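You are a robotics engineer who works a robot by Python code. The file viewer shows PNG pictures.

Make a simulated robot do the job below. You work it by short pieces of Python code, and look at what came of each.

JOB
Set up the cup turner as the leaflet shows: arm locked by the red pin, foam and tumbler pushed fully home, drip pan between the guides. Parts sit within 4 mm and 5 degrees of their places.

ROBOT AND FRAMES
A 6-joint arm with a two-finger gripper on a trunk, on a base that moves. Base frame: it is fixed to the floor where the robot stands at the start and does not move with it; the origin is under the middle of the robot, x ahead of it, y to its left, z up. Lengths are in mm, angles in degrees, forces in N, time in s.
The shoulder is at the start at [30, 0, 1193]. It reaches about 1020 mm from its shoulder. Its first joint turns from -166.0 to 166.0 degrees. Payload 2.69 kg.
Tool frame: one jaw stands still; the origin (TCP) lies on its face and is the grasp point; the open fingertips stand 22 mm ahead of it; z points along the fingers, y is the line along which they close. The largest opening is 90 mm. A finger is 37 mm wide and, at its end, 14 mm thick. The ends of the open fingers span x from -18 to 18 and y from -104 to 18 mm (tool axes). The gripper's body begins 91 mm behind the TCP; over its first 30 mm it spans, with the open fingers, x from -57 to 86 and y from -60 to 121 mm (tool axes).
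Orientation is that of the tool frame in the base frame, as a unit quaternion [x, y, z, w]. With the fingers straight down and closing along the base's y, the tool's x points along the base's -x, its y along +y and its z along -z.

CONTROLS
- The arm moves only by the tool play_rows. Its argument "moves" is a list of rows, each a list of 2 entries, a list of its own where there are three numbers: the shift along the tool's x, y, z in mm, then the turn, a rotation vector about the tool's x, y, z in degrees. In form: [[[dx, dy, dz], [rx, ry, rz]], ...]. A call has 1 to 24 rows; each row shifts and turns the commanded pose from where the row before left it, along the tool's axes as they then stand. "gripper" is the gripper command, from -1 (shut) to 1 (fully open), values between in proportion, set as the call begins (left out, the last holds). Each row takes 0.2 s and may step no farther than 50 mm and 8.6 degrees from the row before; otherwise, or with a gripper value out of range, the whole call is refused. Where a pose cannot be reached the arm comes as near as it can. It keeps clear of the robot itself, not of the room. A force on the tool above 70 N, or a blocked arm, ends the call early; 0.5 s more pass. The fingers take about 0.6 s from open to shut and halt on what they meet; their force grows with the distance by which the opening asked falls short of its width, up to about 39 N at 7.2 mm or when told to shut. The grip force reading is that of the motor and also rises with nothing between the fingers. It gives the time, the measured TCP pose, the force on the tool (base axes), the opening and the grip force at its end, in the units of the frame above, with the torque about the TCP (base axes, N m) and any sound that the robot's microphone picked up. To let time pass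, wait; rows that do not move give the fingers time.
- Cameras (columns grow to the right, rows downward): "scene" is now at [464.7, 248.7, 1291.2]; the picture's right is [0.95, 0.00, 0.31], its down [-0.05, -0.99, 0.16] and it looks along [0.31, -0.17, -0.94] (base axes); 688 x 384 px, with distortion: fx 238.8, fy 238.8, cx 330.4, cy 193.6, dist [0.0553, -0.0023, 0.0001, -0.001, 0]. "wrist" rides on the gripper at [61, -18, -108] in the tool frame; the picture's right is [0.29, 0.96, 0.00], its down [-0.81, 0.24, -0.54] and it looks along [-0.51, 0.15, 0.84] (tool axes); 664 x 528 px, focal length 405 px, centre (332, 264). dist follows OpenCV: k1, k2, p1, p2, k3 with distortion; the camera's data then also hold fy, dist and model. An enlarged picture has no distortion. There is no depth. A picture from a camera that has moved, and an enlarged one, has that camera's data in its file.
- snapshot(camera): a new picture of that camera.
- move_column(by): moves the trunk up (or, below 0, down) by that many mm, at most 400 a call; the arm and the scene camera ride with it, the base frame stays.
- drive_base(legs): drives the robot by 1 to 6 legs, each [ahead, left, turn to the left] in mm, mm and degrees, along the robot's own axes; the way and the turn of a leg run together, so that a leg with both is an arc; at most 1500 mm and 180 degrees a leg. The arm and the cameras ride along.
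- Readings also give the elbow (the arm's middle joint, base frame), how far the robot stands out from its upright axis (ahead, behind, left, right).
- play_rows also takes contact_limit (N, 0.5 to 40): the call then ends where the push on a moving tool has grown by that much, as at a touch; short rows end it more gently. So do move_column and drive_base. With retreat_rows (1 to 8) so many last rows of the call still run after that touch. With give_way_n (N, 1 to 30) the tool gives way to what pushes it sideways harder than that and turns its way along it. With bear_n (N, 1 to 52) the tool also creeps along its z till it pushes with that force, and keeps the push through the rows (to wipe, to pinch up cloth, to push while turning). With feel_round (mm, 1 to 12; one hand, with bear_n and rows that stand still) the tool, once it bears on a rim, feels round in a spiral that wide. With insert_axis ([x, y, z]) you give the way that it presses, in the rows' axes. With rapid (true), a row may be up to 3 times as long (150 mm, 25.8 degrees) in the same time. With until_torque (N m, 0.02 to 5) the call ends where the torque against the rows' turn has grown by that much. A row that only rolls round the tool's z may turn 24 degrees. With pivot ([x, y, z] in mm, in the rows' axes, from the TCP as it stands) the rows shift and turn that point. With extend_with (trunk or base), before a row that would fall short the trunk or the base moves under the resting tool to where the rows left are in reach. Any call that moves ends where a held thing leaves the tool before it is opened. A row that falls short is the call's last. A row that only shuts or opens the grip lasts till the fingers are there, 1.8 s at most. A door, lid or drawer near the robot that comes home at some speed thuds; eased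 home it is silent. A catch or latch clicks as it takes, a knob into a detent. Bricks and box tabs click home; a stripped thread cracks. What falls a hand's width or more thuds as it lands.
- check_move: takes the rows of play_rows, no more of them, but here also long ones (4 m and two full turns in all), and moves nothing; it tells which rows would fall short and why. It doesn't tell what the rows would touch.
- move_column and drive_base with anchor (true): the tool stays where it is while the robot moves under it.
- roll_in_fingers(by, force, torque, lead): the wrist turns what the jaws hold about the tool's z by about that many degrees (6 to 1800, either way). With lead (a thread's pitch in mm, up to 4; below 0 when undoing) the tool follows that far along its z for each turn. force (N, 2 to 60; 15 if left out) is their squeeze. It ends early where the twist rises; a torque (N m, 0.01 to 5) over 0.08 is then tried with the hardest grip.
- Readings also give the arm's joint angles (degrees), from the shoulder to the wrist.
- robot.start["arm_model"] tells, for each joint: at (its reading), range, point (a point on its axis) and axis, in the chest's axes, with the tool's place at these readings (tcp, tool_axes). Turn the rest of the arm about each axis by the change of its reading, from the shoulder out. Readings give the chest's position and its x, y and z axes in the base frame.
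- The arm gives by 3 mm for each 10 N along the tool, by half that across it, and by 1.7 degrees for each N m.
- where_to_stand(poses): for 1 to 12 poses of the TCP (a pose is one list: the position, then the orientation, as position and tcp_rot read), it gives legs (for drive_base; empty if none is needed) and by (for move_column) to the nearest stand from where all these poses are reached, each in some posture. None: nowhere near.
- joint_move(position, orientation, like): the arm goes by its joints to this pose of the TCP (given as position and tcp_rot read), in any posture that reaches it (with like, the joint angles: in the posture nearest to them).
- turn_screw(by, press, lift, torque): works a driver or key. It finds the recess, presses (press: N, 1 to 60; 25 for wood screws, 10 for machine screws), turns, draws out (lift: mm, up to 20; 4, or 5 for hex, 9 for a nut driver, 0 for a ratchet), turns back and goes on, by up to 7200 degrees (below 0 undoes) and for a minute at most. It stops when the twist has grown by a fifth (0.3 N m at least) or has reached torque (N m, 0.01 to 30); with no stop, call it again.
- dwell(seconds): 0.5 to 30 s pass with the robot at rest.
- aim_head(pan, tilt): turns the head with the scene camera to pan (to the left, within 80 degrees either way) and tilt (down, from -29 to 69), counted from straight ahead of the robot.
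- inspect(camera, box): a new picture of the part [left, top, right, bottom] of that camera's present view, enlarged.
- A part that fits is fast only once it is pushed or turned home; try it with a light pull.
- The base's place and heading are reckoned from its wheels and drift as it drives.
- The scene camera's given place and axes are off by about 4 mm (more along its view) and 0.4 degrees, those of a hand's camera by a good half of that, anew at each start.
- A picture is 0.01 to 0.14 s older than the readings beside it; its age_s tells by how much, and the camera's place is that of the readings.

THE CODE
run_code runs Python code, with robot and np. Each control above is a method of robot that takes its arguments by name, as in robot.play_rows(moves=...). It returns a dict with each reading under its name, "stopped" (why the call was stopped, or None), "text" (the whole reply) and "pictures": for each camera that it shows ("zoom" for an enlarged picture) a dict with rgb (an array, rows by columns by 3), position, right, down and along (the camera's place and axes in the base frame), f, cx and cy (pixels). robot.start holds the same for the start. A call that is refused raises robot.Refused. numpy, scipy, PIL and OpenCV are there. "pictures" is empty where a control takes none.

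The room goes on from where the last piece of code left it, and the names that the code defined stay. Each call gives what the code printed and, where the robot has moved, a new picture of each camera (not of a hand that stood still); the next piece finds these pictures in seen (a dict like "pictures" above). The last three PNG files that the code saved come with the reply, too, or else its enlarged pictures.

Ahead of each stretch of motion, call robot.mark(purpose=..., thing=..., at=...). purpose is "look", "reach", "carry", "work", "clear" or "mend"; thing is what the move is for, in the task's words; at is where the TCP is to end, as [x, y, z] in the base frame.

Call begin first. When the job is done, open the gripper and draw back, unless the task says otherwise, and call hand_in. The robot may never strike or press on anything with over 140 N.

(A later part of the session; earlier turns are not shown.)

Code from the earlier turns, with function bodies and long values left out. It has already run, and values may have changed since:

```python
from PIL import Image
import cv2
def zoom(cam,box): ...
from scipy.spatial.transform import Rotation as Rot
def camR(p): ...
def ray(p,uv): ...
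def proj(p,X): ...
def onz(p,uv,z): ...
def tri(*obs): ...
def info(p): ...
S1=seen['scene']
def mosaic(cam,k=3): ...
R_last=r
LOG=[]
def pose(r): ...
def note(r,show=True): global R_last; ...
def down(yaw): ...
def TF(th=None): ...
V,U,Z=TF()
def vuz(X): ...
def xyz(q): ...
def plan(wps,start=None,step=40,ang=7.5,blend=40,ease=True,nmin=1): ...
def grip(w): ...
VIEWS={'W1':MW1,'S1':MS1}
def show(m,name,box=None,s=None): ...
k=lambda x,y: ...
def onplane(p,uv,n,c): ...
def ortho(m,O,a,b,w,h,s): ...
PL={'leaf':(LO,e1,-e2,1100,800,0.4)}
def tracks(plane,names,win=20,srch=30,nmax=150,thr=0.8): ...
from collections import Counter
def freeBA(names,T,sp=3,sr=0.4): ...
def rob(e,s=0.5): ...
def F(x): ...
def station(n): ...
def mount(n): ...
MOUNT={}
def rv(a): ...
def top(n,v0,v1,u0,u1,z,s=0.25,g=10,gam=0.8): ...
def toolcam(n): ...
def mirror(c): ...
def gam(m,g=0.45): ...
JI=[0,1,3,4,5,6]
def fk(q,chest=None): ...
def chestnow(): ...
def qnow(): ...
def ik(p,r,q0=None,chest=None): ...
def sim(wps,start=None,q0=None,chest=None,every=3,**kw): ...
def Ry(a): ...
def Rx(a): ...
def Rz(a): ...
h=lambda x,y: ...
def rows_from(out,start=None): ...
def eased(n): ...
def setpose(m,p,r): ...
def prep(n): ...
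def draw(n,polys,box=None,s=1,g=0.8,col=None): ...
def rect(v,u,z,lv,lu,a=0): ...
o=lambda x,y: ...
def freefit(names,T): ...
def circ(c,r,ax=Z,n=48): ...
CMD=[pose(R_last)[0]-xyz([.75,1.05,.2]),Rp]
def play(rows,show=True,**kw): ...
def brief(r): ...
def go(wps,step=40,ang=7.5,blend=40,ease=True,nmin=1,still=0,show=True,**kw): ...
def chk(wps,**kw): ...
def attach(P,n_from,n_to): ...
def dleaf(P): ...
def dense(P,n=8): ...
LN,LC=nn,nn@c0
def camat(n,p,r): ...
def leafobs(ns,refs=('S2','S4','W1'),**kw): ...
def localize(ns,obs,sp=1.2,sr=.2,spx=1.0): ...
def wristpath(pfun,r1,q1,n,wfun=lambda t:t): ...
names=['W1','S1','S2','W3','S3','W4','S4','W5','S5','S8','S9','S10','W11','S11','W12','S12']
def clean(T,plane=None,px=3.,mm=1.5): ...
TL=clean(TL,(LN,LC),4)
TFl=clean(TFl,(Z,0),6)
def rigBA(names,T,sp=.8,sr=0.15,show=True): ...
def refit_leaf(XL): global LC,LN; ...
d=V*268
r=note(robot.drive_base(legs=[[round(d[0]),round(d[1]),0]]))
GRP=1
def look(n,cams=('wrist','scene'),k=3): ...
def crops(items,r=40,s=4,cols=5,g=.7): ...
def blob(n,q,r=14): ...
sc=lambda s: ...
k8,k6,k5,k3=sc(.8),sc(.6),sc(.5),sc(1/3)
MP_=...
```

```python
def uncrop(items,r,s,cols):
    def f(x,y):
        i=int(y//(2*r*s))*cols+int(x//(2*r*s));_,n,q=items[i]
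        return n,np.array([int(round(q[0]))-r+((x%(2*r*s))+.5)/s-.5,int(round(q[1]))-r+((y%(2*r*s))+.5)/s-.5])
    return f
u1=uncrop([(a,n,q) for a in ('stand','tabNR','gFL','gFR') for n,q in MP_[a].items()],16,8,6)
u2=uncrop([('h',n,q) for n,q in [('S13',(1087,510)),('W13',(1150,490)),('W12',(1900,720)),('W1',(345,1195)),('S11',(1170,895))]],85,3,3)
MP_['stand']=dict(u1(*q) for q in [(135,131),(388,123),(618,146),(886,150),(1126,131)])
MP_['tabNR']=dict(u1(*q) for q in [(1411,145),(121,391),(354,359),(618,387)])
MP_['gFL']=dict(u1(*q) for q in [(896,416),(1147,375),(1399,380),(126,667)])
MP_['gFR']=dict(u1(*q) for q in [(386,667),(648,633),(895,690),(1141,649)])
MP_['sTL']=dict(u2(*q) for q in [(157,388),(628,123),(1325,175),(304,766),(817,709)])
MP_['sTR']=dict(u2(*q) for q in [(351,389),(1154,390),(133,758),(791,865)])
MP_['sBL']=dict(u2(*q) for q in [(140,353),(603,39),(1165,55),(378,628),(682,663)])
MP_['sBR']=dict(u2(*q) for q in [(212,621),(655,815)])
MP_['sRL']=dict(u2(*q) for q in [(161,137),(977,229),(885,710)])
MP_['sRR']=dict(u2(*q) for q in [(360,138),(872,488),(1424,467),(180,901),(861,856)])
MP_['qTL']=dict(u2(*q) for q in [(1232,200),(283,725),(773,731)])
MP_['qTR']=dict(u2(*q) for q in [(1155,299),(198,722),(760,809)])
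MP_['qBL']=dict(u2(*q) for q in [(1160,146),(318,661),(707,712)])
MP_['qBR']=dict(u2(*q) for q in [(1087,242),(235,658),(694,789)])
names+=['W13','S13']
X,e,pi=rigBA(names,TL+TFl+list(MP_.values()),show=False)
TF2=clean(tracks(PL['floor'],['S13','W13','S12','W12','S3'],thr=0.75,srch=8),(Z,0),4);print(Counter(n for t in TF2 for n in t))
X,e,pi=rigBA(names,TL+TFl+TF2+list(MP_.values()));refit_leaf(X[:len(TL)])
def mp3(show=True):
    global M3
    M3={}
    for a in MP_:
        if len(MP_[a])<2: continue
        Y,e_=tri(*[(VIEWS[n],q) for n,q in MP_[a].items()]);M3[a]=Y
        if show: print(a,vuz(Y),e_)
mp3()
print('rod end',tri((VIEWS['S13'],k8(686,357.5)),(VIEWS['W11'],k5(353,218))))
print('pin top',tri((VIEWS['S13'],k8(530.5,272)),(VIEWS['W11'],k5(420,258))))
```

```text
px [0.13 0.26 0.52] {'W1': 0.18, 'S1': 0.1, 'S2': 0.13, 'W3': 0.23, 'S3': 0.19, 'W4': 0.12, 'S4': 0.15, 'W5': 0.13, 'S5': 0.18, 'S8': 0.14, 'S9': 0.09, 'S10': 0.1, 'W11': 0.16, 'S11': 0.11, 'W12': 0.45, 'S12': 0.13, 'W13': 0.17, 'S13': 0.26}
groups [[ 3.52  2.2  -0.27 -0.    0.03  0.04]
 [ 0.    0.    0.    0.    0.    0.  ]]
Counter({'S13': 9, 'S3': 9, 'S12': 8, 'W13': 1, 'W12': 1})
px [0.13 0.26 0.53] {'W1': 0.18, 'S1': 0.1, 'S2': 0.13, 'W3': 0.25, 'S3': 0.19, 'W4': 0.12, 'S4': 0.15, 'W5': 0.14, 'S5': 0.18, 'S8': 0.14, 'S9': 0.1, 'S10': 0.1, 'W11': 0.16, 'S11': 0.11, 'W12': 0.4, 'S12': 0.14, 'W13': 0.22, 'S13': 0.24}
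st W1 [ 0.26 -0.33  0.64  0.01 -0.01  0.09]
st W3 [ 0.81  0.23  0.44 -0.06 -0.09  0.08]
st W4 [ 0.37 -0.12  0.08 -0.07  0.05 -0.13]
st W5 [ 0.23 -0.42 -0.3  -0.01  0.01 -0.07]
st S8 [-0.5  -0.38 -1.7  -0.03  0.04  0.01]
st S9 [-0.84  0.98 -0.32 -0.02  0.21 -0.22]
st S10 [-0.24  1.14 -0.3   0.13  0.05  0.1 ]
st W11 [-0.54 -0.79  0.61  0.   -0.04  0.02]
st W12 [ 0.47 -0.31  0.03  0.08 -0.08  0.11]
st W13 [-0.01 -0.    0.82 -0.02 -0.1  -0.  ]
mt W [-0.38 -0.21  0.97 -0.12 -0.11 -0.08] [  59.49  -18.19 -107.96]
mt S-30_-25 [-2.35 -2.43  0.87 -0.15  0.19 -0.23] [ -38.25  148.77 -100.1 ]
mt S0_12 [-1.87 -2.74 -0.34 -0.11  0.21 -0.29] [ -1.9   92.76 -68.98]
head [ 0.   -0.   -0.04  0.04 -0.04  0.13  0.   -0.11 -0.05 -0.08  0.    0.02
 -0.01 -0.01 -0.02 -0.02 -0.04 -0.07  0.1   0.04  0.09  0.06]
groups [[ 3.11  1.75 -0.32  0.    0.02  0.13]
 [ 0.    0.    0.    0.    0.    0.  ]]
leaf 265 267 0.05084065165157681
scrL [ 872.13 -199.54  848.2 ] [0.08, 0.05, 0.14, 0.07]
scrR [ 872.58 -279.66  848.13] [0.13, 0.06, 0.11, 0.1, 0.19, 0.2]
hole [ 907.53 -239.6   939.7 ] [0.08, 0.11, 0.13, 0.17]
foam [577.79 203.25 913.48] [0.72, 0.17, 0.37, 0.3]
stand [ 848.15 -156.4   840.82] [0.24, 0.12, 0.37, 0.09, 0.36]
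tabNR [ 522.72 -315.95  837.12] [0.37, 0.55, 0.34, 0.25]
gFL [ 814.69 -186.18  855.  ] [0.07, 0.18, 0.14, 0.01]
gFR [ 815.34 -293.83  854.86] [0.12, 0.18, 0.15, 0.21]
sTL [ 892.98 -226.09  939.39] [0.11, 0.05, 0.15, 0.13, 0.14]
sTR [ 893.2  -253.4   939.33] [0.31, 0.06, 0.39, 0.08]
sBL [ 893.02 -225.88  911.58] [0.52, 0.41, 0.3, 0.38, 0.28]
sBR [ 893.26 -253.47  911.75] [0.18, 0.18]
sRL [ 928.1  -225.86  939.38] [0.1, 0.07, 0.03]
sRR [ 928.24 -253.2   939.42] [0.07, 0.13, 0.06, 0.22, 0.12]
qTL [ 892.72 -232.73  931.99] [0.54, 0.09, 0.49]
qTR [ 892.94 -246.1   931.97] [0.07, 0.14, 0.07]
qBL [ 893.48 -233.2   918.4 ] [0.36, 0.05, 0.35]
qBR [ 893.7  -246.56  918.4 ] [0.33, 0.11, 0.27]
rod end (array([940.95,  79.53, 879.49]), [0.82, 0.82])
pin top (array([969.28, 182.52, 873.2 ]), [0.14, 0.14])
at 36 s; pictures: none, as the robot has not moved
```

```python
TH=13.2;V,U,Z=TF();mp3(False)
print({a:vuz(M3[a]).round(1).tolist() for a in ('hole','sTL','sTR','sBL','sBR','sRL','foam','gFL','gFR','tabNR','stand')})
def zview(n,box,name):
    cam=VIEWS[n]['cam'];z=zoom(cam,box);m=dict(VIEWS[n]);m.update(rgb=z['rgb'],f=z['f'],cx=z['cx']-.5,cy=z['cy']-.5);VIEWS[name]=m;return m
zview('S13',[135,100,245,165],'Za');zview('S13',[195,100,305,165],'Zb')
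show(np.vstack([top('Za',905,1005,-150,90,879.5,0.16),top('Zb',905,1005,-150,90,879.5,0.16)]),'a.png')
show(gam('W11',.6),'b.png',box=(660,310,1000,560),s=3)
print('motor',vuz(tri((VIEWS['S13'],k8(793,356)),(VIEWS['W13'],k3(437,140)))[0]),vuz(tri((VIEWS['S13'],k8(967,356)),(VIEWS['W1'],(247,1296)))[0]))
print('leaf TR',vuz(tri((VIEWS['S13'],k8(628,843)),(VIEWS['W1'],(307,1437)))[0]),vuz(onz(VIEWS['S13'],k8(628,833),1093)),vuz(onz(VIEWS['S13'],k8(42,797),1093)))
print('table far',vuz(onz(VIEWS['S13'],k8(52,187),838)),vuz(onz(VIEWS['S13'],k8(780,191),838)))
print('rib',vuz(onz(VIEWS['S13'],k8(614,487),841)),vuz(onz(VIEWS['S13'],k8(260,462),841)),vuz(onplane(VIEWS['S13'],k8(455,763),LN,LC-3)))
show(top('S13',870,1030,130,290,838,0.25),'c.png')
```

```text
{'hole': [906.1, -244.8, 939.7], 'sTL': [891.7, -231.2, 939.4], 'sTR': [891.7, -258.5, 939.3], 'sBL': [891.7, -231.0, 911.6], 'sBR': [891.8, -258.6, 911.8], 'sRL': [926.8, -231.2, 939.4], 'foam': [578.9, 199.9, 913.5], 'gFL': [813.6, -190.9, 855.0], 'gFR': [813.6, -298.5, 854.9], 'tabNR': [520.9, -319.0, 837.1], 'stand': [847.2, -161.3, 840.8]}
motor [ 937.59 -204.4   960.56] [ 938.3  -285.62  963.95]
leaf TR [ 804.91 -158.66 1103.31] [ 798.06 -155.28 1093.  ] [ 809.72   19.98 1093.  ]
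table far [1041.34  279.35  838.  ] [1040.18 -195.48  838.  ]
rib [841.84 -76.13 841.  ] [859.16 175.31 841.  ] [ 776.33  -68.05 1037.72]
at 36 s; pictures: a.png, b.png, c.png
```

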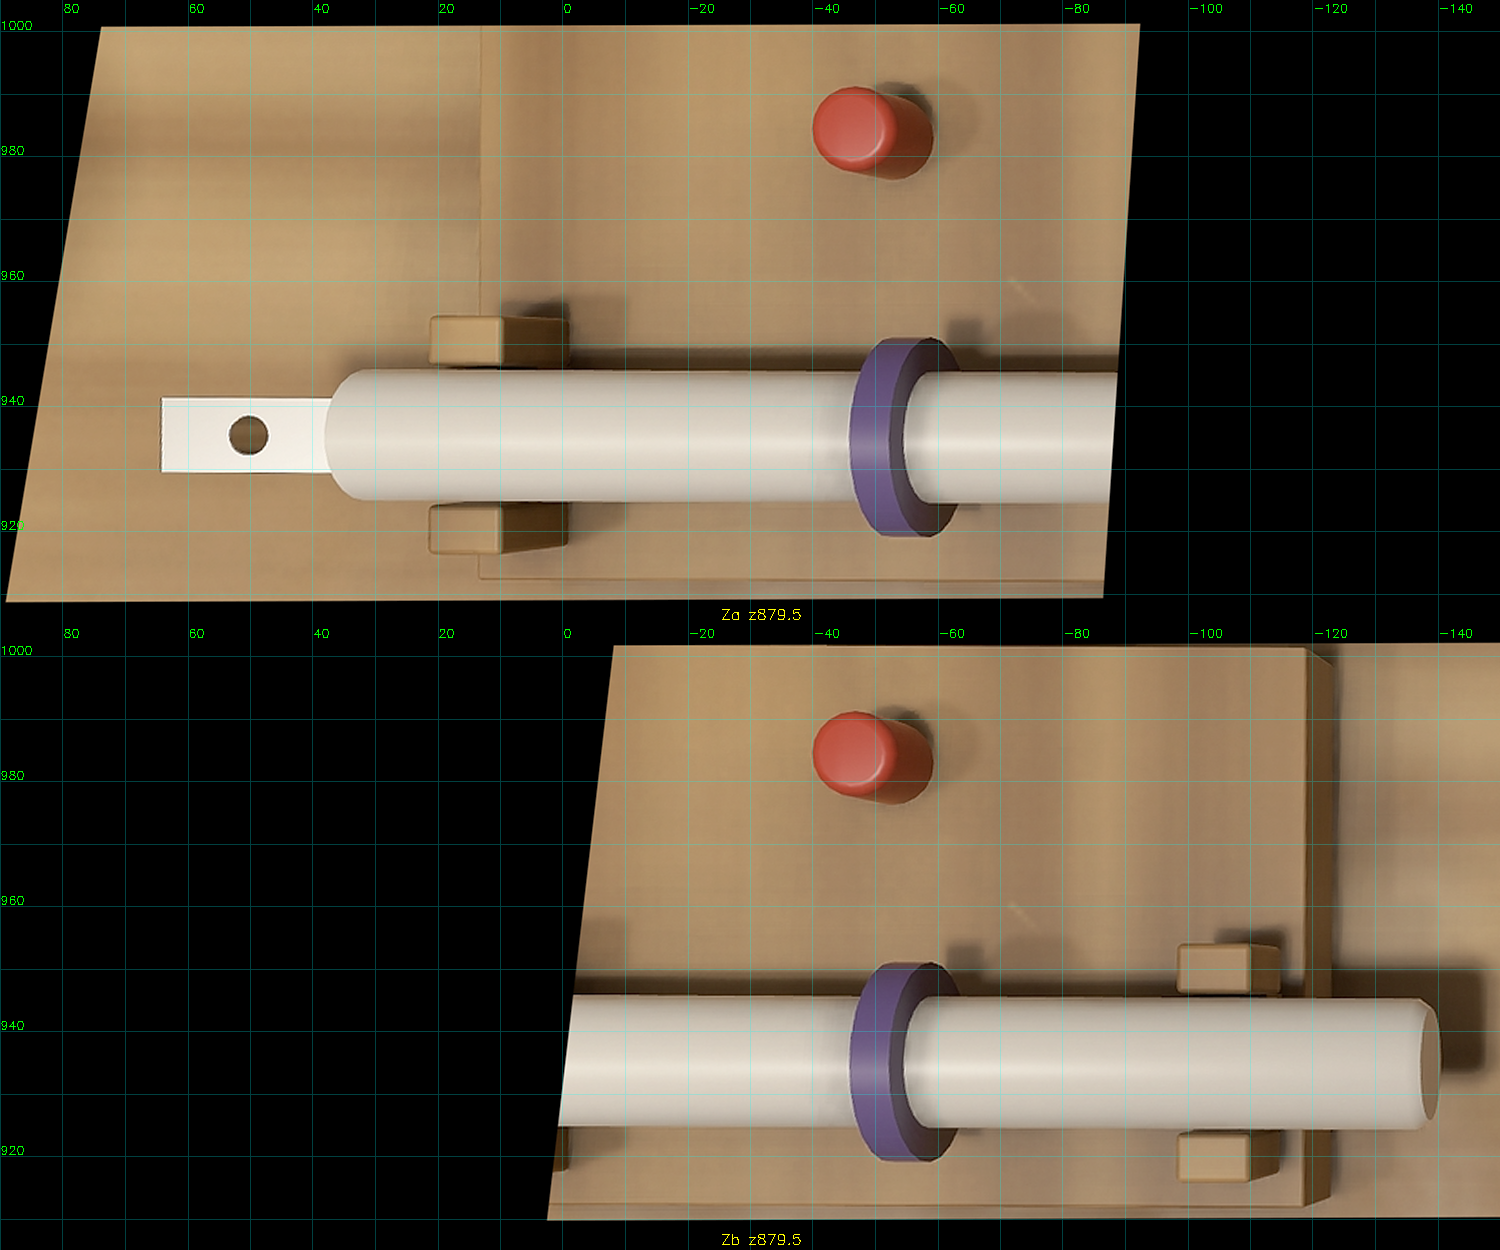

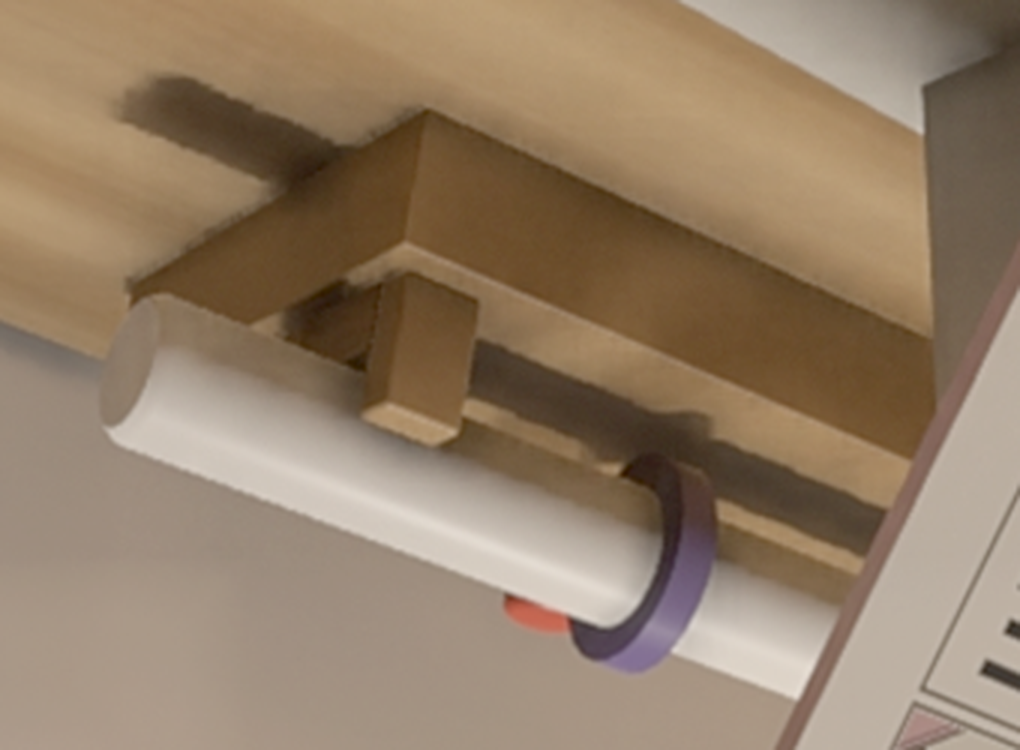

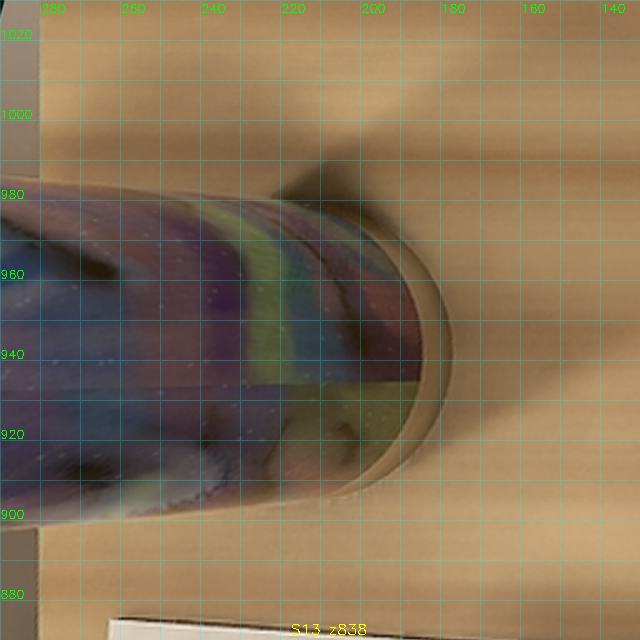

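```python
r=note(robot.aim_head(pan=0,tilt=26));print(r['stands out'][0]+r['robot x, y, heading'][0]-r['position'][0])
look(14,('scene',));m=VIEWS['S14'];p,q=pose(r);print(q.inv().apply(m['raw'][0]-p))
show('S14','a.png',s=.7)
```

```text
clock: 37.5
position: [874.7, -4.0, 1169.4]
tcp_rot: [0.622, 0.783, 0.003, -0.001]
wrist_force: [-0.2, 0.2, -0.5]
moment: [0.01, -0.01, -0.01]
gripper_width: 44.6
grasp_force: 0.2
joint angles: [6.7, 27.3, 0.0, 87.8, 0.4, 64.5, 70.2]
elbow: [517.8, 36.7, 1536.4]
trunk travel left (down, up): [-261.0, 279.0]
robot x, y, heading: [265.4, 64.4, -0.1]
stands out: [727.0, 270.0, 270.0, 270.0]
chest position: [269.7, 61.4, 1191.8]
chest axes: [[1.0, 0.0011, -0.0032], [-0.0011, 1.0, 0.0003], [0.0032, -0.0003, 1.0]]
head pan, tilt: [0.0, 25.9]
117.69999999999993
[  1.18  72.81 -71.34]
at 38 s; pictures: scene, wrist, a.png
```

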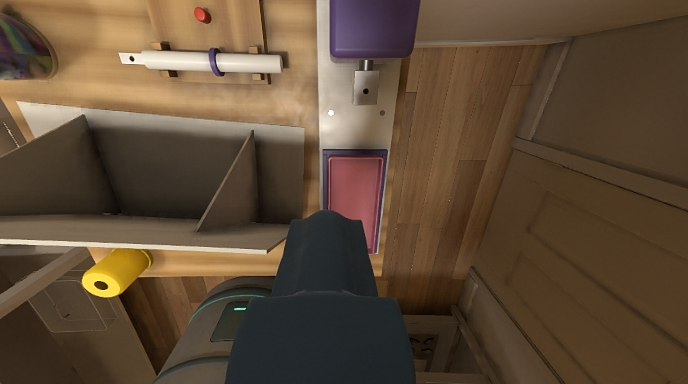

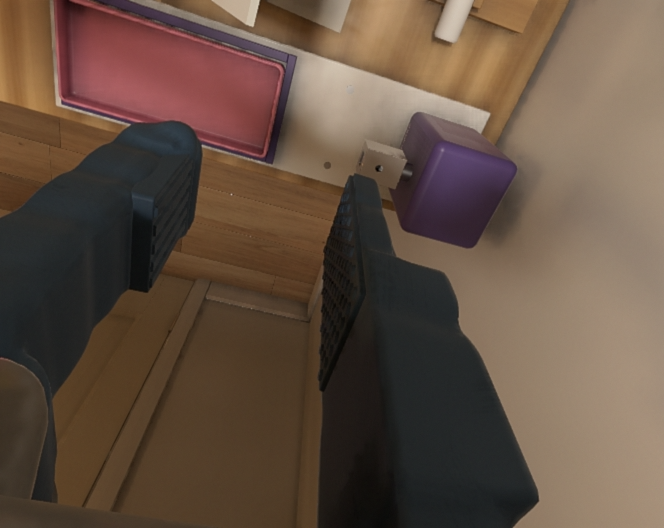

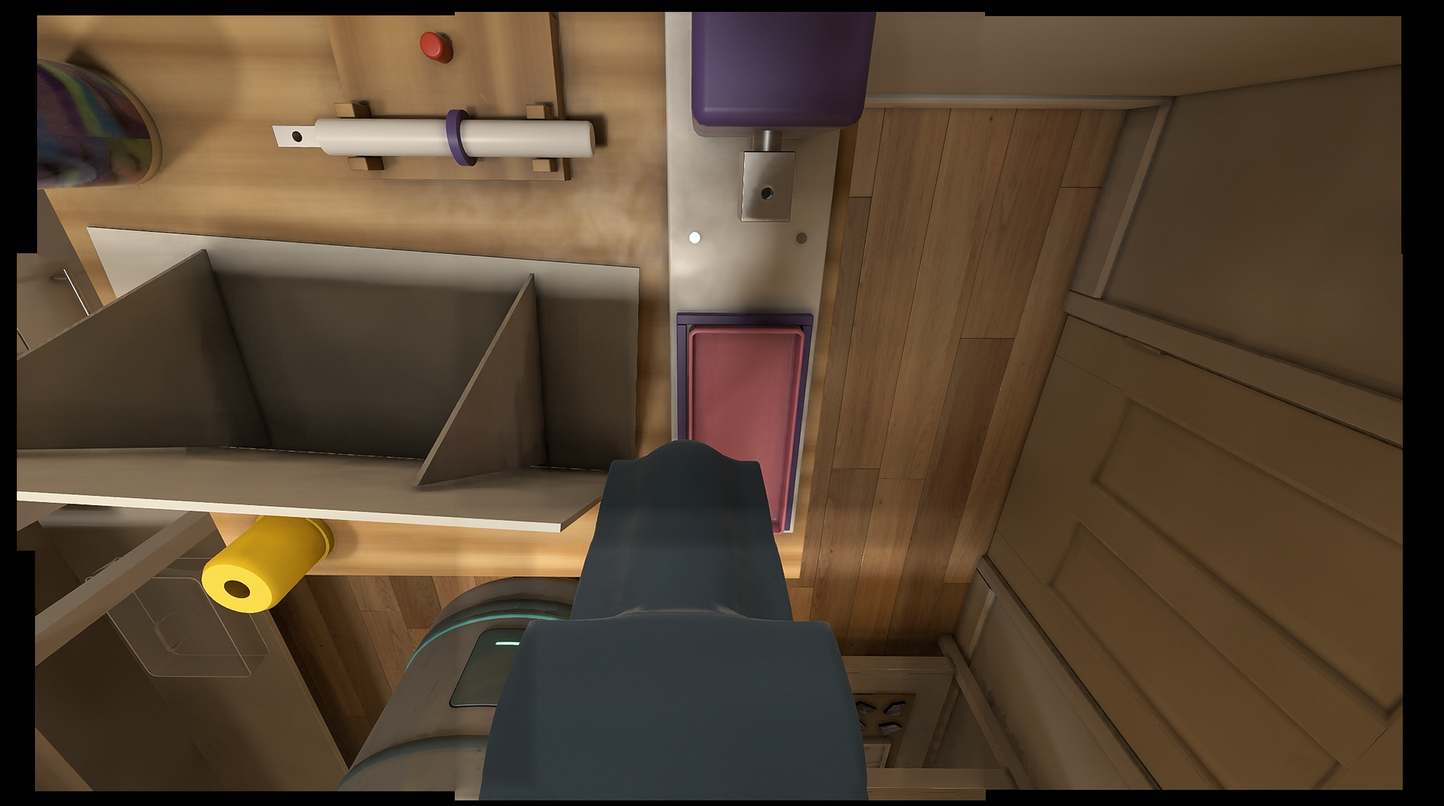

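```python
for L in LOG:
    so=L['stands out'];xy=L['robot x, y, heading'];q=np.array(L['joint angles'])[JI];ch=(np.array(L['chest position']),Rot.from_matrix(np.array(L['chest axes']).T))
    p,r,J=fk(q,ch);pm_,rm=pose(L);w=pm_-rm.apply([0,0,238]);a5=rm.apply(Rz(-(q[5]-20.27)).apply([0.3464,0.9381,0]));fa=(J[4]-J[3])/np.linalg.norm(J[4]-J[3])
    if so[3]>271: print(L['clock'],'right',round(so[3]-xy[1]+w[1],1),'ahead',round(so[0]+xy[0]-w[0],1),'J5ax',a5,'fore',fa,'tz',rm.apply([0,0,1]))
# leaflet corners on its plane
for nm,n,q in [('TR','W1',(307,1437)),('TR','S11',k6(950,481)),('TR','W11',k5(350,516)),('TL','S1',proj(VIEWS['S1']|dict(position=S1['position'],right=S1['right'],down=S1['down'],along=S1['along']),onz(S1,(419,197),1090))[0]),('BR','W1',(533,672)),('BL','W1',(1452,778))]:
    print(nm,vuz(onplane(VIEWS[n],q,LN,LC)))
print('wall corner',[vuz(tri((VIEWS['S12'],k(*a)),(VIEWS['S13'],k8(*b)))[0]) for a,b in [((1227,129),(1283,291)),((1177,153),(1240,303))]])
show(gam('S13',.7),'a.png',box=(60,150,1060,330),s=1.5)
```

```text
21.3 right 59.5 ahead 59.6 J5ax [-0.71 -0.48 -0.51] fore [ 0.68 -0.32 -0.65] tz [-0.18  0.83 -0.53]
23.2 right 59.4 ahead 59.8 J5ax [-0.7  -0.49 -0.52] fore [ 0.7  -0.33 -0.63] tz [-0.19  0.83 -0.53]
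24.3 right 58.8 ahead 58.9 J5ax [-0.7  -0.49 -0.52] fore [ 0.7  -0.33 -0.63] tz [-0.19  0.83 -0.52]
25.1 right 59.4 ahead 59.8 J5ax [-0.7  -0.49 -0.52] fore [ 0.71 -0.33 -0.62] tz [-0.19  0.83 -0.52]
27.0 right 59.6 ahead 59.0 J5ax [-0.71 -0.49 -0.51] fore [ 0.69 -0.34 -0.64] tz [-0.19  0.83 -0.52]
29.2 right 61.4 ahead 189.1 J5ax [-0.82  0.26 -0.5 ] fore [ 0.45 -0.24 -0.86] tz [ 0.56  0.55 -0.62]
TR [ 804.94 -158.76 1103.29]
TR [ 804.68 -159.03 1102.87]
TR [ 804.88 -156.88 1102.98]
TL [ 832.24  260.44 1102.57]
BR [ 655.24 -148.29  844.32]
BL [682.53 271.35 843.52]
wall corner [array([ 1043.44, -1142.42,    90.88]), array([ 1026.52, -1124.35,     1.84])]
at 38 s; pictures: a.png
```

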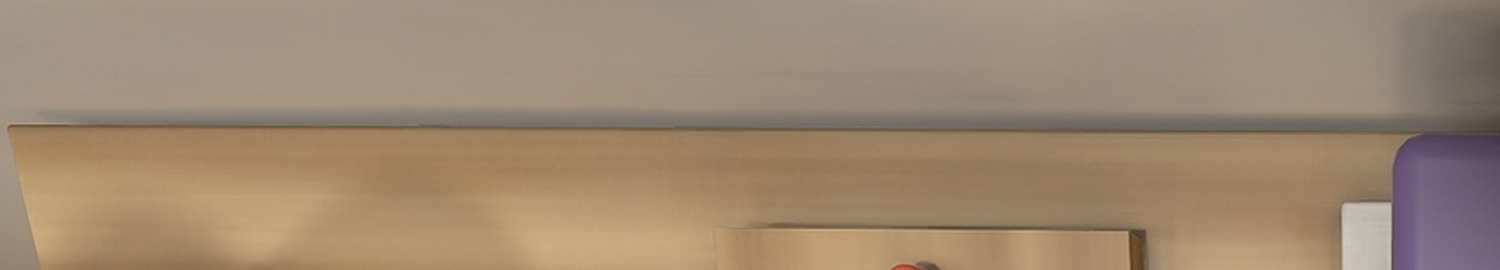

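```python
LB=xyz([654,-148.3,841]);La=xyz([681.3,271.4,841])-LB;Lb=xyz([806,-158,1103])-LB
# calibrate the new head angle on the view just taken
TF3=[]
for z_,box in ((848,(780,-330,260,620)),):
    PL['table']=(xyz([box[0],box[1],z_]),V,U,int(box[2]/.4),int(box[3]/.4),.4)
for a in ('scrL','scrR','foam'):
    MP_[a]['S14']=blob('S14',proj(VIEWS['S14'],M3[a])[0]+[0,-3],{'foam':36}.get(a,18))
TF3=tracks(PL['table'],['S14','S13'],thr=.9,srch=15,nmax=80)+tracks(PL['floor'],['S14','S13','S12'],thr=0.85,srch=10,nmax=80)
names+=['S14'];print(len(TF3))
def allT(): return TL+TFl+TF2+TF3+list(MP_.values())
X,e,pi=rigBA(names,allT(),show=False);print(MOUNT['S0_26'][0]);mp3(False)
al=9
Ra=Rot.from_rotvec(-U*np.radians(al))*down(TH-90-.1);print(vuz(Ra.as_matrix().T))
robot.mark(purpose='reach',thing='arm',at=xyz([945.6,-13,881.5]).round(1).tolist())
wps=[(xyz([922,-40,1090]),Ra),(xyz([932,-13,1010]),Ra),(xyz([938,-13,935]),Ra)]
if chk(wps):
    r=go(wps,still=1,gripper=grip(30));print(r['stands out'][0]+r['robot x, y, heading'][0]-r['position'][0])
    look(15);show(gam('S15',.8),'a.png',s=.7);show(gam('W15',.8),'b.png',s=.6)
```

```text
20
px [0.13 0.26 0.53] {'W1': 0.18, 'S1': 0.1, 'S2': 0.13, 'W3': 0.25, 'S3': 0.19, 'W4': 0.12, 'S4': 0.15, 'W5': 0.14, 'S5': 0.18, 'S8': 0.14, 'S9': 0.1, 'S10': 0.1, 'W11': 0.16, 'S11': 0.11, 'W12': 0.41, 'S12': 0.13, 'W13': 0.24, 'S13': 0.13, 'S14': 0.07}
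groups [[ 3.37  2.26 -0.27  0.    0.02  0.07]
 [ 0.    0.    0.    0.    0.    0.  ]]
[ -0.59  70.49 -72.06]
[[ 0.    1.    0.  ]
 [ 0.99 -0.    0.16]
 [ 0.16 -0.   -0.99]]
11 rows
every row is in reach
clock: 40.8; position: [915.1, 203.5, 935.6]; wrist_force: [0.1, 0.0, 0.9]; moment: [-0.04, 0.0, 0.01]; gripper_width: 29.9; grasp_force: 0.0; joint angles: [-12.6, 47.3, 0.0, 93.4, 0.3, 30.1, 89.6]; trunk travel left (down, up): [-261.0, 279.0]; stands out: [745.0, 270.0, 270.0, 270.0]
vuz [937.39 -10.84 935.6 ] F [ 0.1  -0.02  0.9 ] M [-0.04  0.01  0.01]
err [-0.61  2.16  0.6 ] [ 0.19 -0.08 -0.3 ]
95.29999999999995
at 41 s; pictures: scene, wrist, a.png, b.png
```

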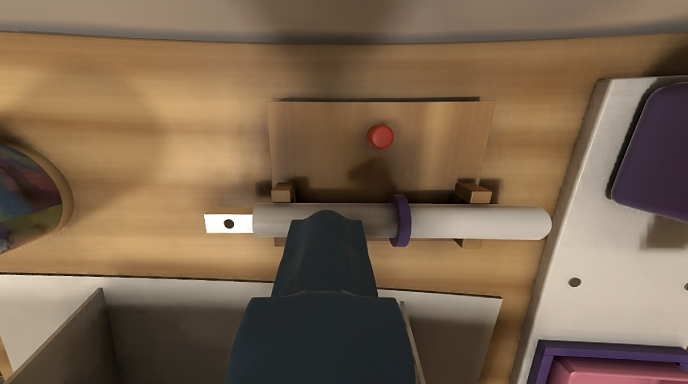

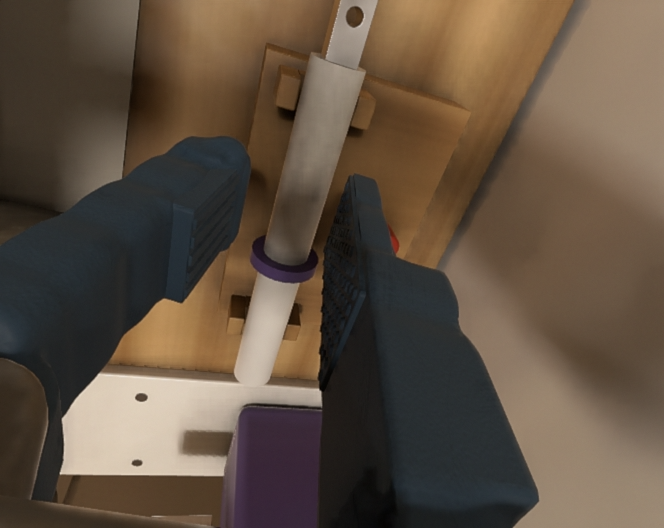

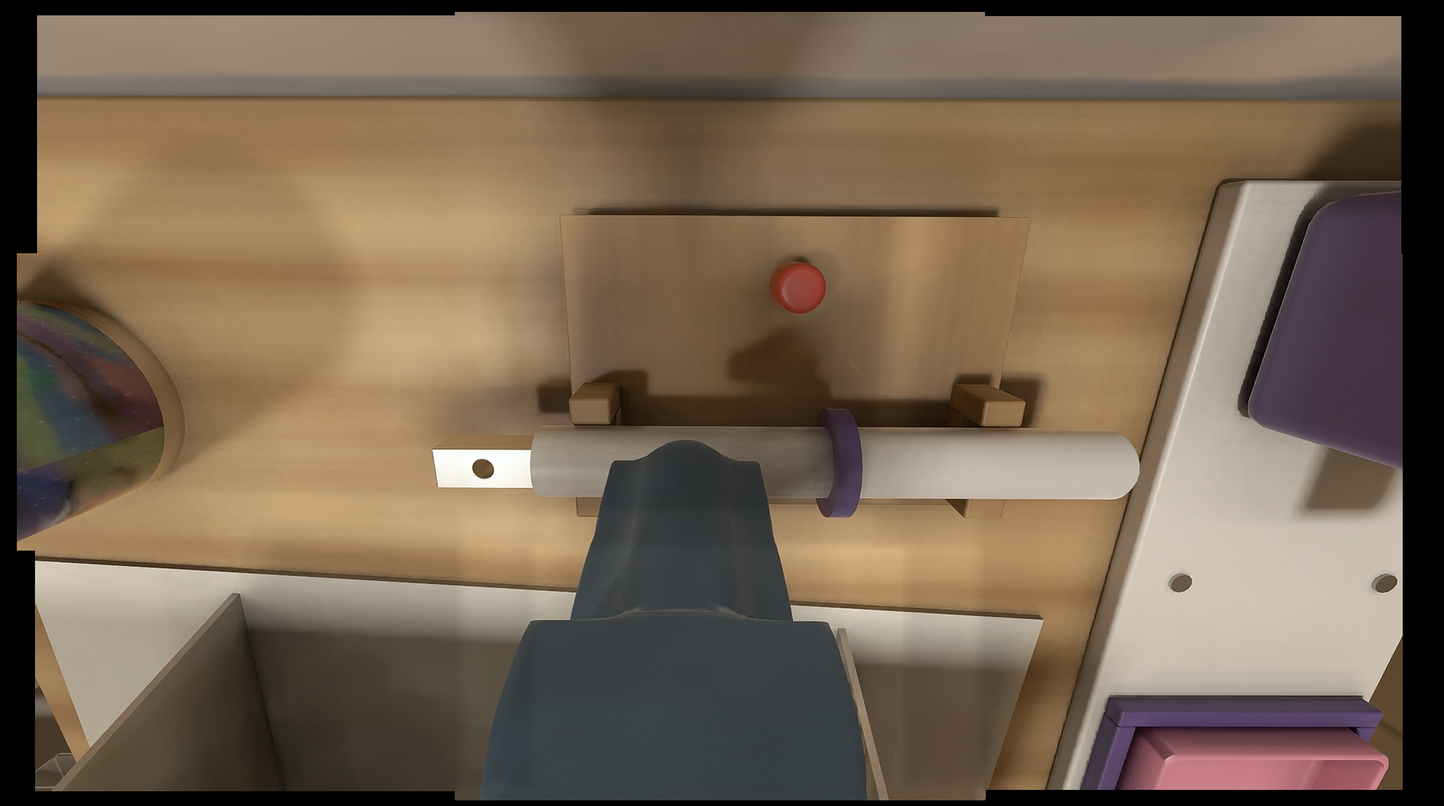

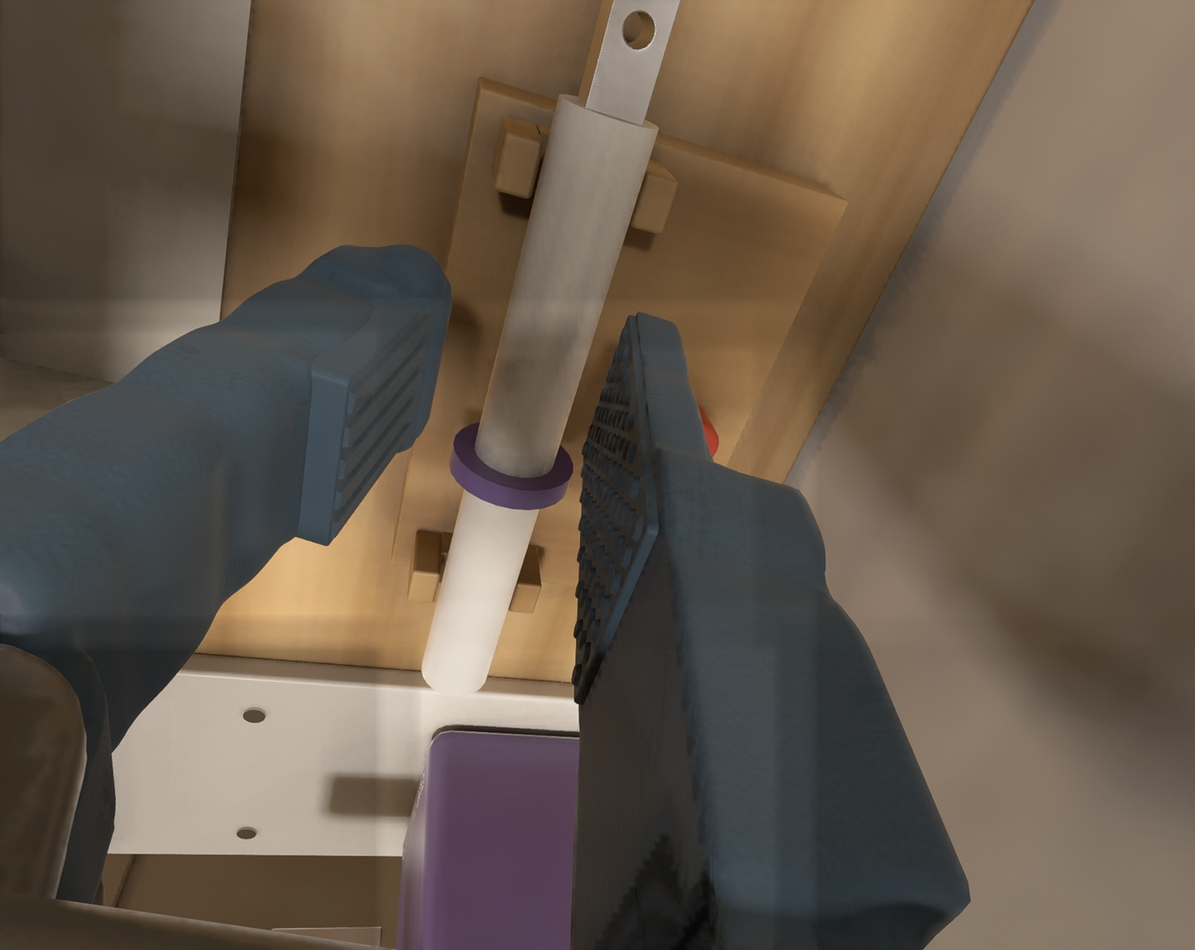

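```python
k7=sc(.7)
MP_['scrL'].update(S15=blob('S15',k7(1181,583),24),W15=blob('W15',k6(254,716),28));MP_['scrR'].update(S15=blob('S15',k7(1386,584),22),W15=blob('W15',k6(246,833),26))
MP_['bFL']={'S15':k7(560,215),'W15':k6(847,202),'S13':k8(430,241)}
MP_['bFR']={'S15':k7(1030,218),'S13':k8(651,243),'W13':k3(522,33)}
MP_['bNL']={'S15':k7(577,516),'W15':k6(479,85),'S13':k8(448,392)}
MP_['bNR']={'S15':k7(1003,517),'S13':k8(657,393),'W11':np.array([660+408/3,310+245/3])}
MP_['stand']['S15']=k7(1042,619)
MP_['thole']={'S15':blob('S15',k7(483,468),22),'W15':k6(639,30),'S13':blob('S13',k8(381.5,355),10)}
MP_['tF']={'S15':k7(432.5,449),'S13':k8(358.5,345)};MP_['tN']={'S15':k7(438,487),'S13':k8(361,365)}
MP_['pin']={'S15':k7(801.5,288),'S13':k8(531,271)}
it=[(a,n,q) for a in ('bFL','bFR','bNL','bNR','thole','tF','tN','pin') for n,q in MP_[a].items()]+[(a,n,MP_[a][n]) for a,n in (('scrL','S15'),('scrL','W15'),('scrR','S15'),('scrR','W15'),('stand','S15'))]
show(crops(it,r=36,s=3,cols=7),'a.png')
```

```text
at 41 s; pictures: a.png
```

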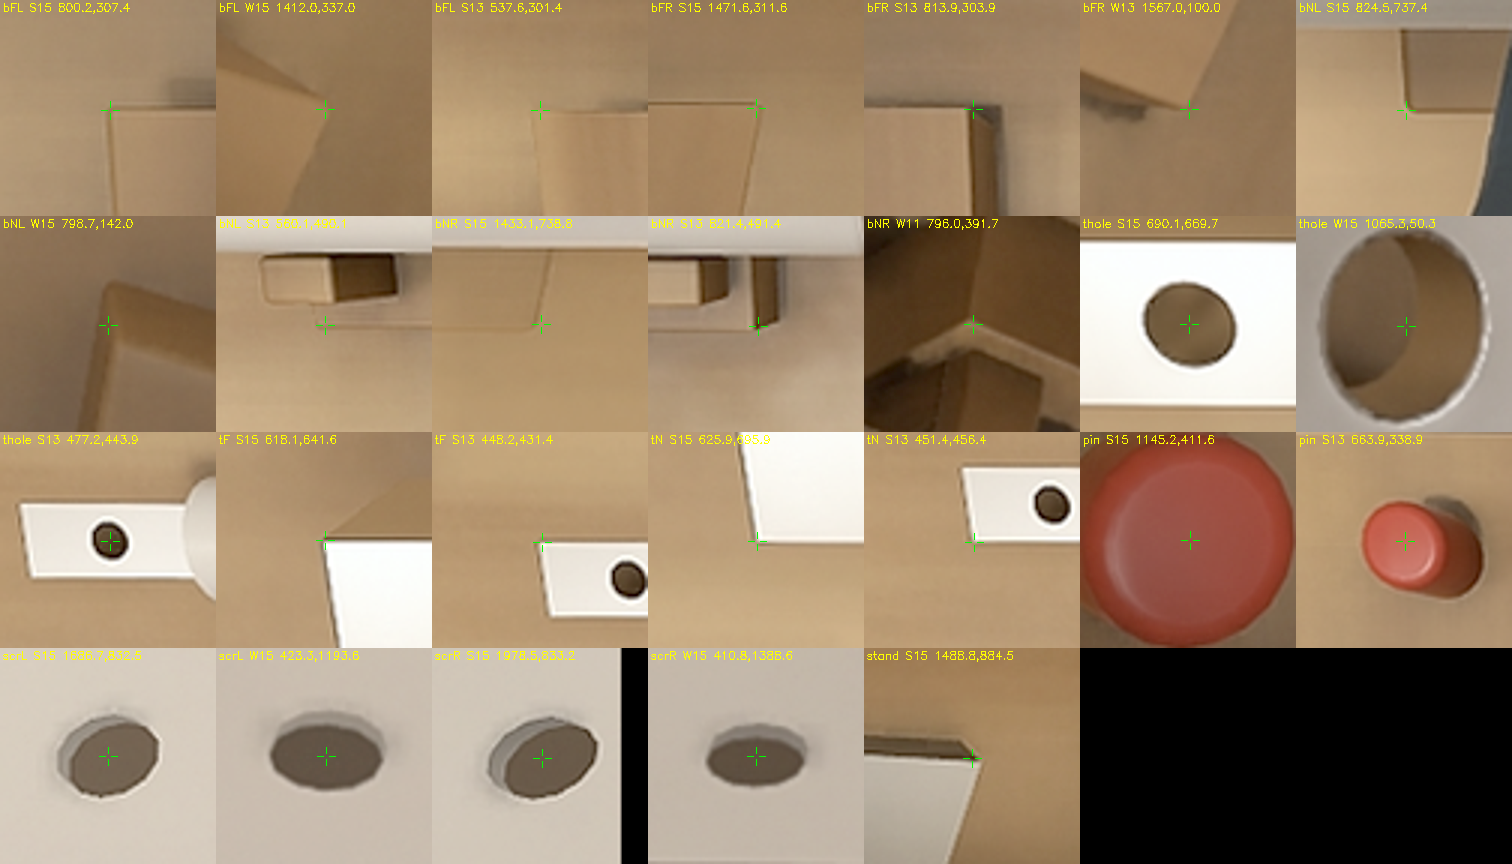

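```python
def fix(it,r,s,cols,clicks):
    f=uncrop(it,r,s,cols)
    for x,y in clicks:
        i=int(y//(2*r*s))*cols+int(x//(2*r*s));n,q=f(x,y);MP_.setdefault(it[i][0],{})[n]=q
fix(it,36,3,7,[(105,107),(329,104),(532,112),(762,104),(968,108),(1191,112),(1407,113),(111,346),(317,325),(538,329),(751,330),(972,319),(1404,326),(324,541),(538,542),(758,543),(973,542),(1191,541),(1404,545),(113,760),(327,757),(551,761),(756,762),(982,762)])
names+=['W15','S15'];X,e,pi=rigBA(names,allT(),show=False);mp3()
p,q=VIEWS['W15']['tcp'];print('tcp',vuz(p),'cmd',vuz(CMD[0]),vuz(np.degrees((q*CMD[1].inv()).as_rotvec())),{m:v[0] for m,v in MOUNT.items()})
```

```text
px [0.13 0.26 0.54] {'W1': 0.18, 'S1': 0.1, 'S2': 0.13, 'W3': 0.25, 'S3': 0.19, 'W4': 0.12, 'S4': 0.15, 'W5': 0.13, 'S5': 0.18, 'S8': 0.14, 'S9': 0.1, 'S10': 0.1, 'W11': 0.16, 'S11': 0.11, 'W12': 0.39, 'S12': 0.13, 'W13': 0.41, 'S13': 0.16, 'S14': 0.11, 'W15': 0.1, 'S15': 0.1}
groups [[ 3.08  2.25 -0.48  0.01  0.02  0.03]
 [ 0.    0.    0.    0.    0.    0.  ]]
scrL [ 870.89 -204.38  847.84] [0.13, 0.04, 0.15, 0.04, 0.12, 0.01, 0.02]
scrR [ 870.74 -284.51  847.76] [0.24, 0.06, 0.12, 0.1, 0.16, 0.21, 0.05, 0.05, 0.06]
hole [ 906.08 -244.75  939.3 ] [0.12, 0.15, 0.13, 0.19]
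foam [579.59 200.7  913.3 ] [0.61, 0.13, 0.32, 0.25, 0.06]
stand [ 847.34 -160.97  840.25] [0.13, 0.17, 0.27, 0.22, 0.54, 0.45]
tabNR [ 520.54 -318.24  836.64] [0.36, 0.5, 0.37, 0.24]
gFL [ 813.61 -190.6   854.59] [0.03, 0.19, 0.14, 0.04]
gFR [ 813.45 -298.3   854.38] [0.15, 0.19, 0.14, 0.25]
sTL [ 891.63 -231.13  939.01] [0.11, 0.08, 0.15, 0.15, 0.13]
sTR [ 891.67 -258.46  938.93] [0.3, 0.06, 0.38, 0.07]
sBL [ 891.66 -230.91  911.19] [0.56, 0.45, 0.31, 0.39, 0.29]
sBR [ 891.68 -258.51  911.37] [0.18, 0.18]
sRL [ 926.75 -231.16  938.98] [0.11, 0.09, 0.04]
sRR [ 926.68 -258.51  939.02] [0.09, 0.17, 0.06, 0.23, 0.11]
qTL [ 891.29 -237.76  931.63] [0.54, 0.09, 0.49]
qTR [ 891.41 -251.14  931.6 ] [0.07, 0.14, 0.08]
qBL [ 892.04 -238.24  918.04] [0.36, 0.05, 0.35]
qBR [ 892.16 -251.6   918.02] [0.33, 0.11, 0.27]
bFL [1006.22   26.69  856.5 ] [0.26, 0.13, 0.38]
bFR [1005.23 -113.85  857.28] [0.04, 0.15, 0.15]
bNL [910.06  26.45 860.81] [2.07, 0.99, 2.23]
bNR [ 908.43 -115.48  860.61] [4.1, 2.8, 3.55]
thole [935.84  47.47 883.08] [0.03, 0.03, 0.05]
tF [941.88  61.18 883.23] [0.03, 0.03]
tN [929.83  61.3  883.05] [0.02, 0.02]
pin [985.69 -43.79 872.26] [0.05, 0.05]
tcp [937.21 -11.49 935.41] cmd [938. -13. 935.] [ 0.24 -0.11 -0.27] {'W': array([  59.6 ,  -18.09, -108.02]), 'S-30_-25': array([ -38.21,  148.89, -100.13]), 'S0_12': array([ -1.83,  92.88, -69.01]), 'S0_26': array([ -1.68,  69.84, -70.77])}
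at 41 s; pictures: none, as the robot has not moved
```

```python
del MP_['bNL'],MP_['bNR']
Ra=Rot.from_rotvec(-U*np.radians(10))*down(TH-90+.05)
r=go([(xyz([945,-14,912]),Ra),(xyz([946.6,-14,879.6]),Ra)],step=6,blend=4,still=2,contact_limit=4,gripper=grip(27))
look(16);show(gam('W16',.7),'b.png',box=(500,0,1500,1100))
```

```text
STOPPED stopped in row 13: the force on the tool changed by as much as was asked; the commanded pose now lies on the row's line, as far along as the tool got
clock: 44.1; position: [925.3, 203.9, 883.5]; wrist_force: [0.1, -0.5, 2.4]; moment: [-0.01, 0.03, 0.04]; gripper_width: 26.8; grasp_force: 0.0; joint angles: [-12.4, 53.6, 0.0, 90.9, 0.3, 25.5, 89.1]; trunk travel left (down, up): [-261.0, 279.0]; stands out: [753.0, 270.0, 270.0, 270.0]; stopped in row 13: the force on the tool changed by as much as was asked; the commanded pose now lies on the row's line, as far along as the tool got
vuz [947.41 -12.78 883.5 ] F [-0.02 -0.51  2.4 ] M [-0.    0.03  0.04]
err [0.82 1.22 3.9 ] [-0.13  0.22 -0.22]
at 44 s; pictures: scene, wrist, b.png
```

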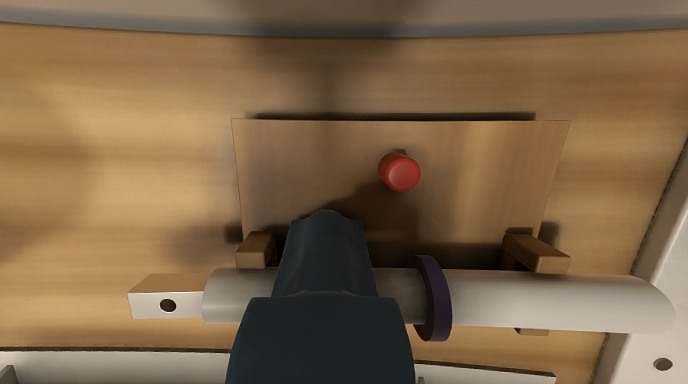

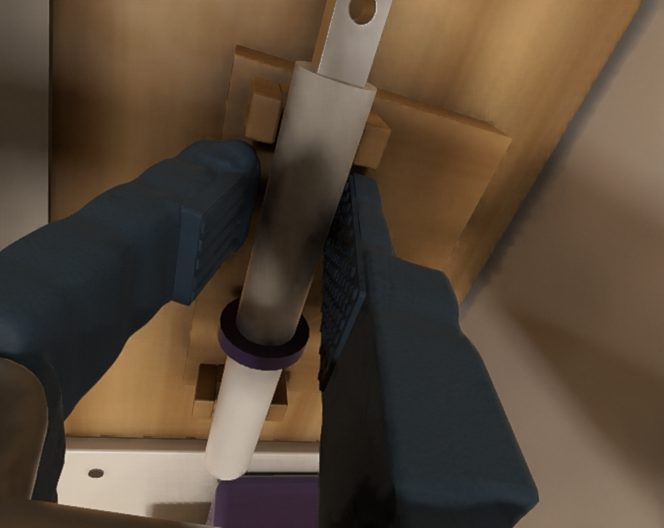

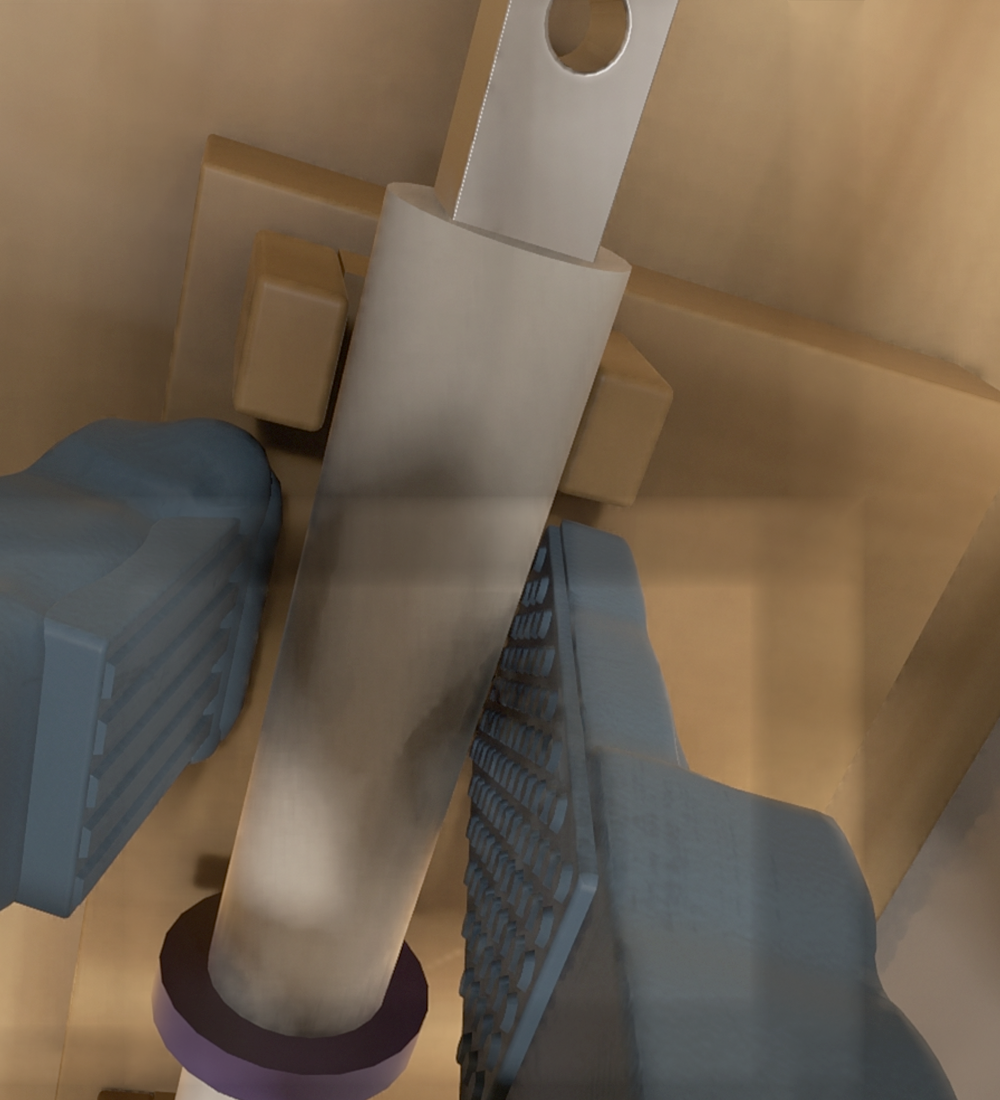

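```python
def autopt(a,n,ref,nrm=Z,size=14,s=.15,srch=4.):
    """match the patch round known point a (in its plane) from view ref into view n"""
    X0=M3[a] if isinstance(a,str) else a;nrm=np.array(nrm,float);e1=np.cross(nrm,[.2,.3,.9]);e1/=np.linalg.norm(e1);e2=np.cross(nrm,e1)
    Xr=onplane(VIEWS[ref],MP_[a][ref],nrm,nrm@X0) if isinstance(a,str) and ref in MP_[a] else X0
    h=int(size/2/s);H=h+int(srch/s)
    def G(m,X,h):
        g=cv2.GaussianBlur(ortho(m,X-(e1+e2)*h*s,e1,e2,2*h+1,2*h+1,s).astype(np.float32),(0,0),1.5);g=np.log(g+10)
        return np.sqrt(np.sqrt((cv2.Sobel(g,-1,1,0)**2+cv2.Sobel(g,-1,0,1)**2).sum(2)))
    R=cv2.matchTemplate(G(VIEWS[n],X0,H),G(VIEWS[ref],Xr,h),cv2.TM_CCOEFF_NORMED);_,mv,_,(i,j)=cv2.minMaxLoc(R)
    return proj(VIEWS[n],X0+e1*(i+h-H)*s+e2*(j+h-H)*s)[0],mv
obs=[]
for a,n,ref in [('bFL','S16','S15'),('bFR','S16','S15'),('bFL','W16','W15'),('scrL','W16','W15'),('thole','S16','S15'),('tF','S16','S15'),('tN','S16','S15'),('pin','S16','S15')]:
    q,mv=autopt(a,n,ref);print(a,n,q,round(mv,2),q-proj(VIEWS[n],M3[a])[0]);obs.append((n,M3[a],q))
localize(['W16','S16'],obs,sp=1,sr=.15)
p,q=VIEWS['W16']['tcp'];print(vuz(p),'rod in tool',q.inv().apply(xyz([[935.85,47,877.1],[935.65,-13,877.1],[935.35,-138,877.1]])-p))
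```

```text
bFL S16 [696.39 359.02] 0.88 [-7.25  1.28]
bFR S16 [1678.69  371.07] 0.82 [3.52 5.52]
bFL W16 [1536.6   414.97] 0.84 [ 6.5 -0.9]
scrL W16 [ 287.79 1422.71] 0.9 [-9.18 11.34]
thole S16 [520.65 903.97] 0.94 [-13.17   9.36]
tF S16 [408.09 865.34] 0.91 [-14.2    7.67]
tN S16 [426.9  940.59] 0.88 [-14.73   9.62]
pin S16 [1208.59  523.52] 0.86 [-2.17  4.69]
8 obs px [0.64 0.81] corr [ 0.32 -0.74 -1.53] [-0.01 -0.13  0.18]
[947.73 -13.52 881.97] rod in tool [[  60.53  -12.51    2.6 ]
 [   0.53  -12.74    2.72]
 [-124.47  -13.1     2.97]]
at 44 s; pictures: none, as the robot has not moved
```

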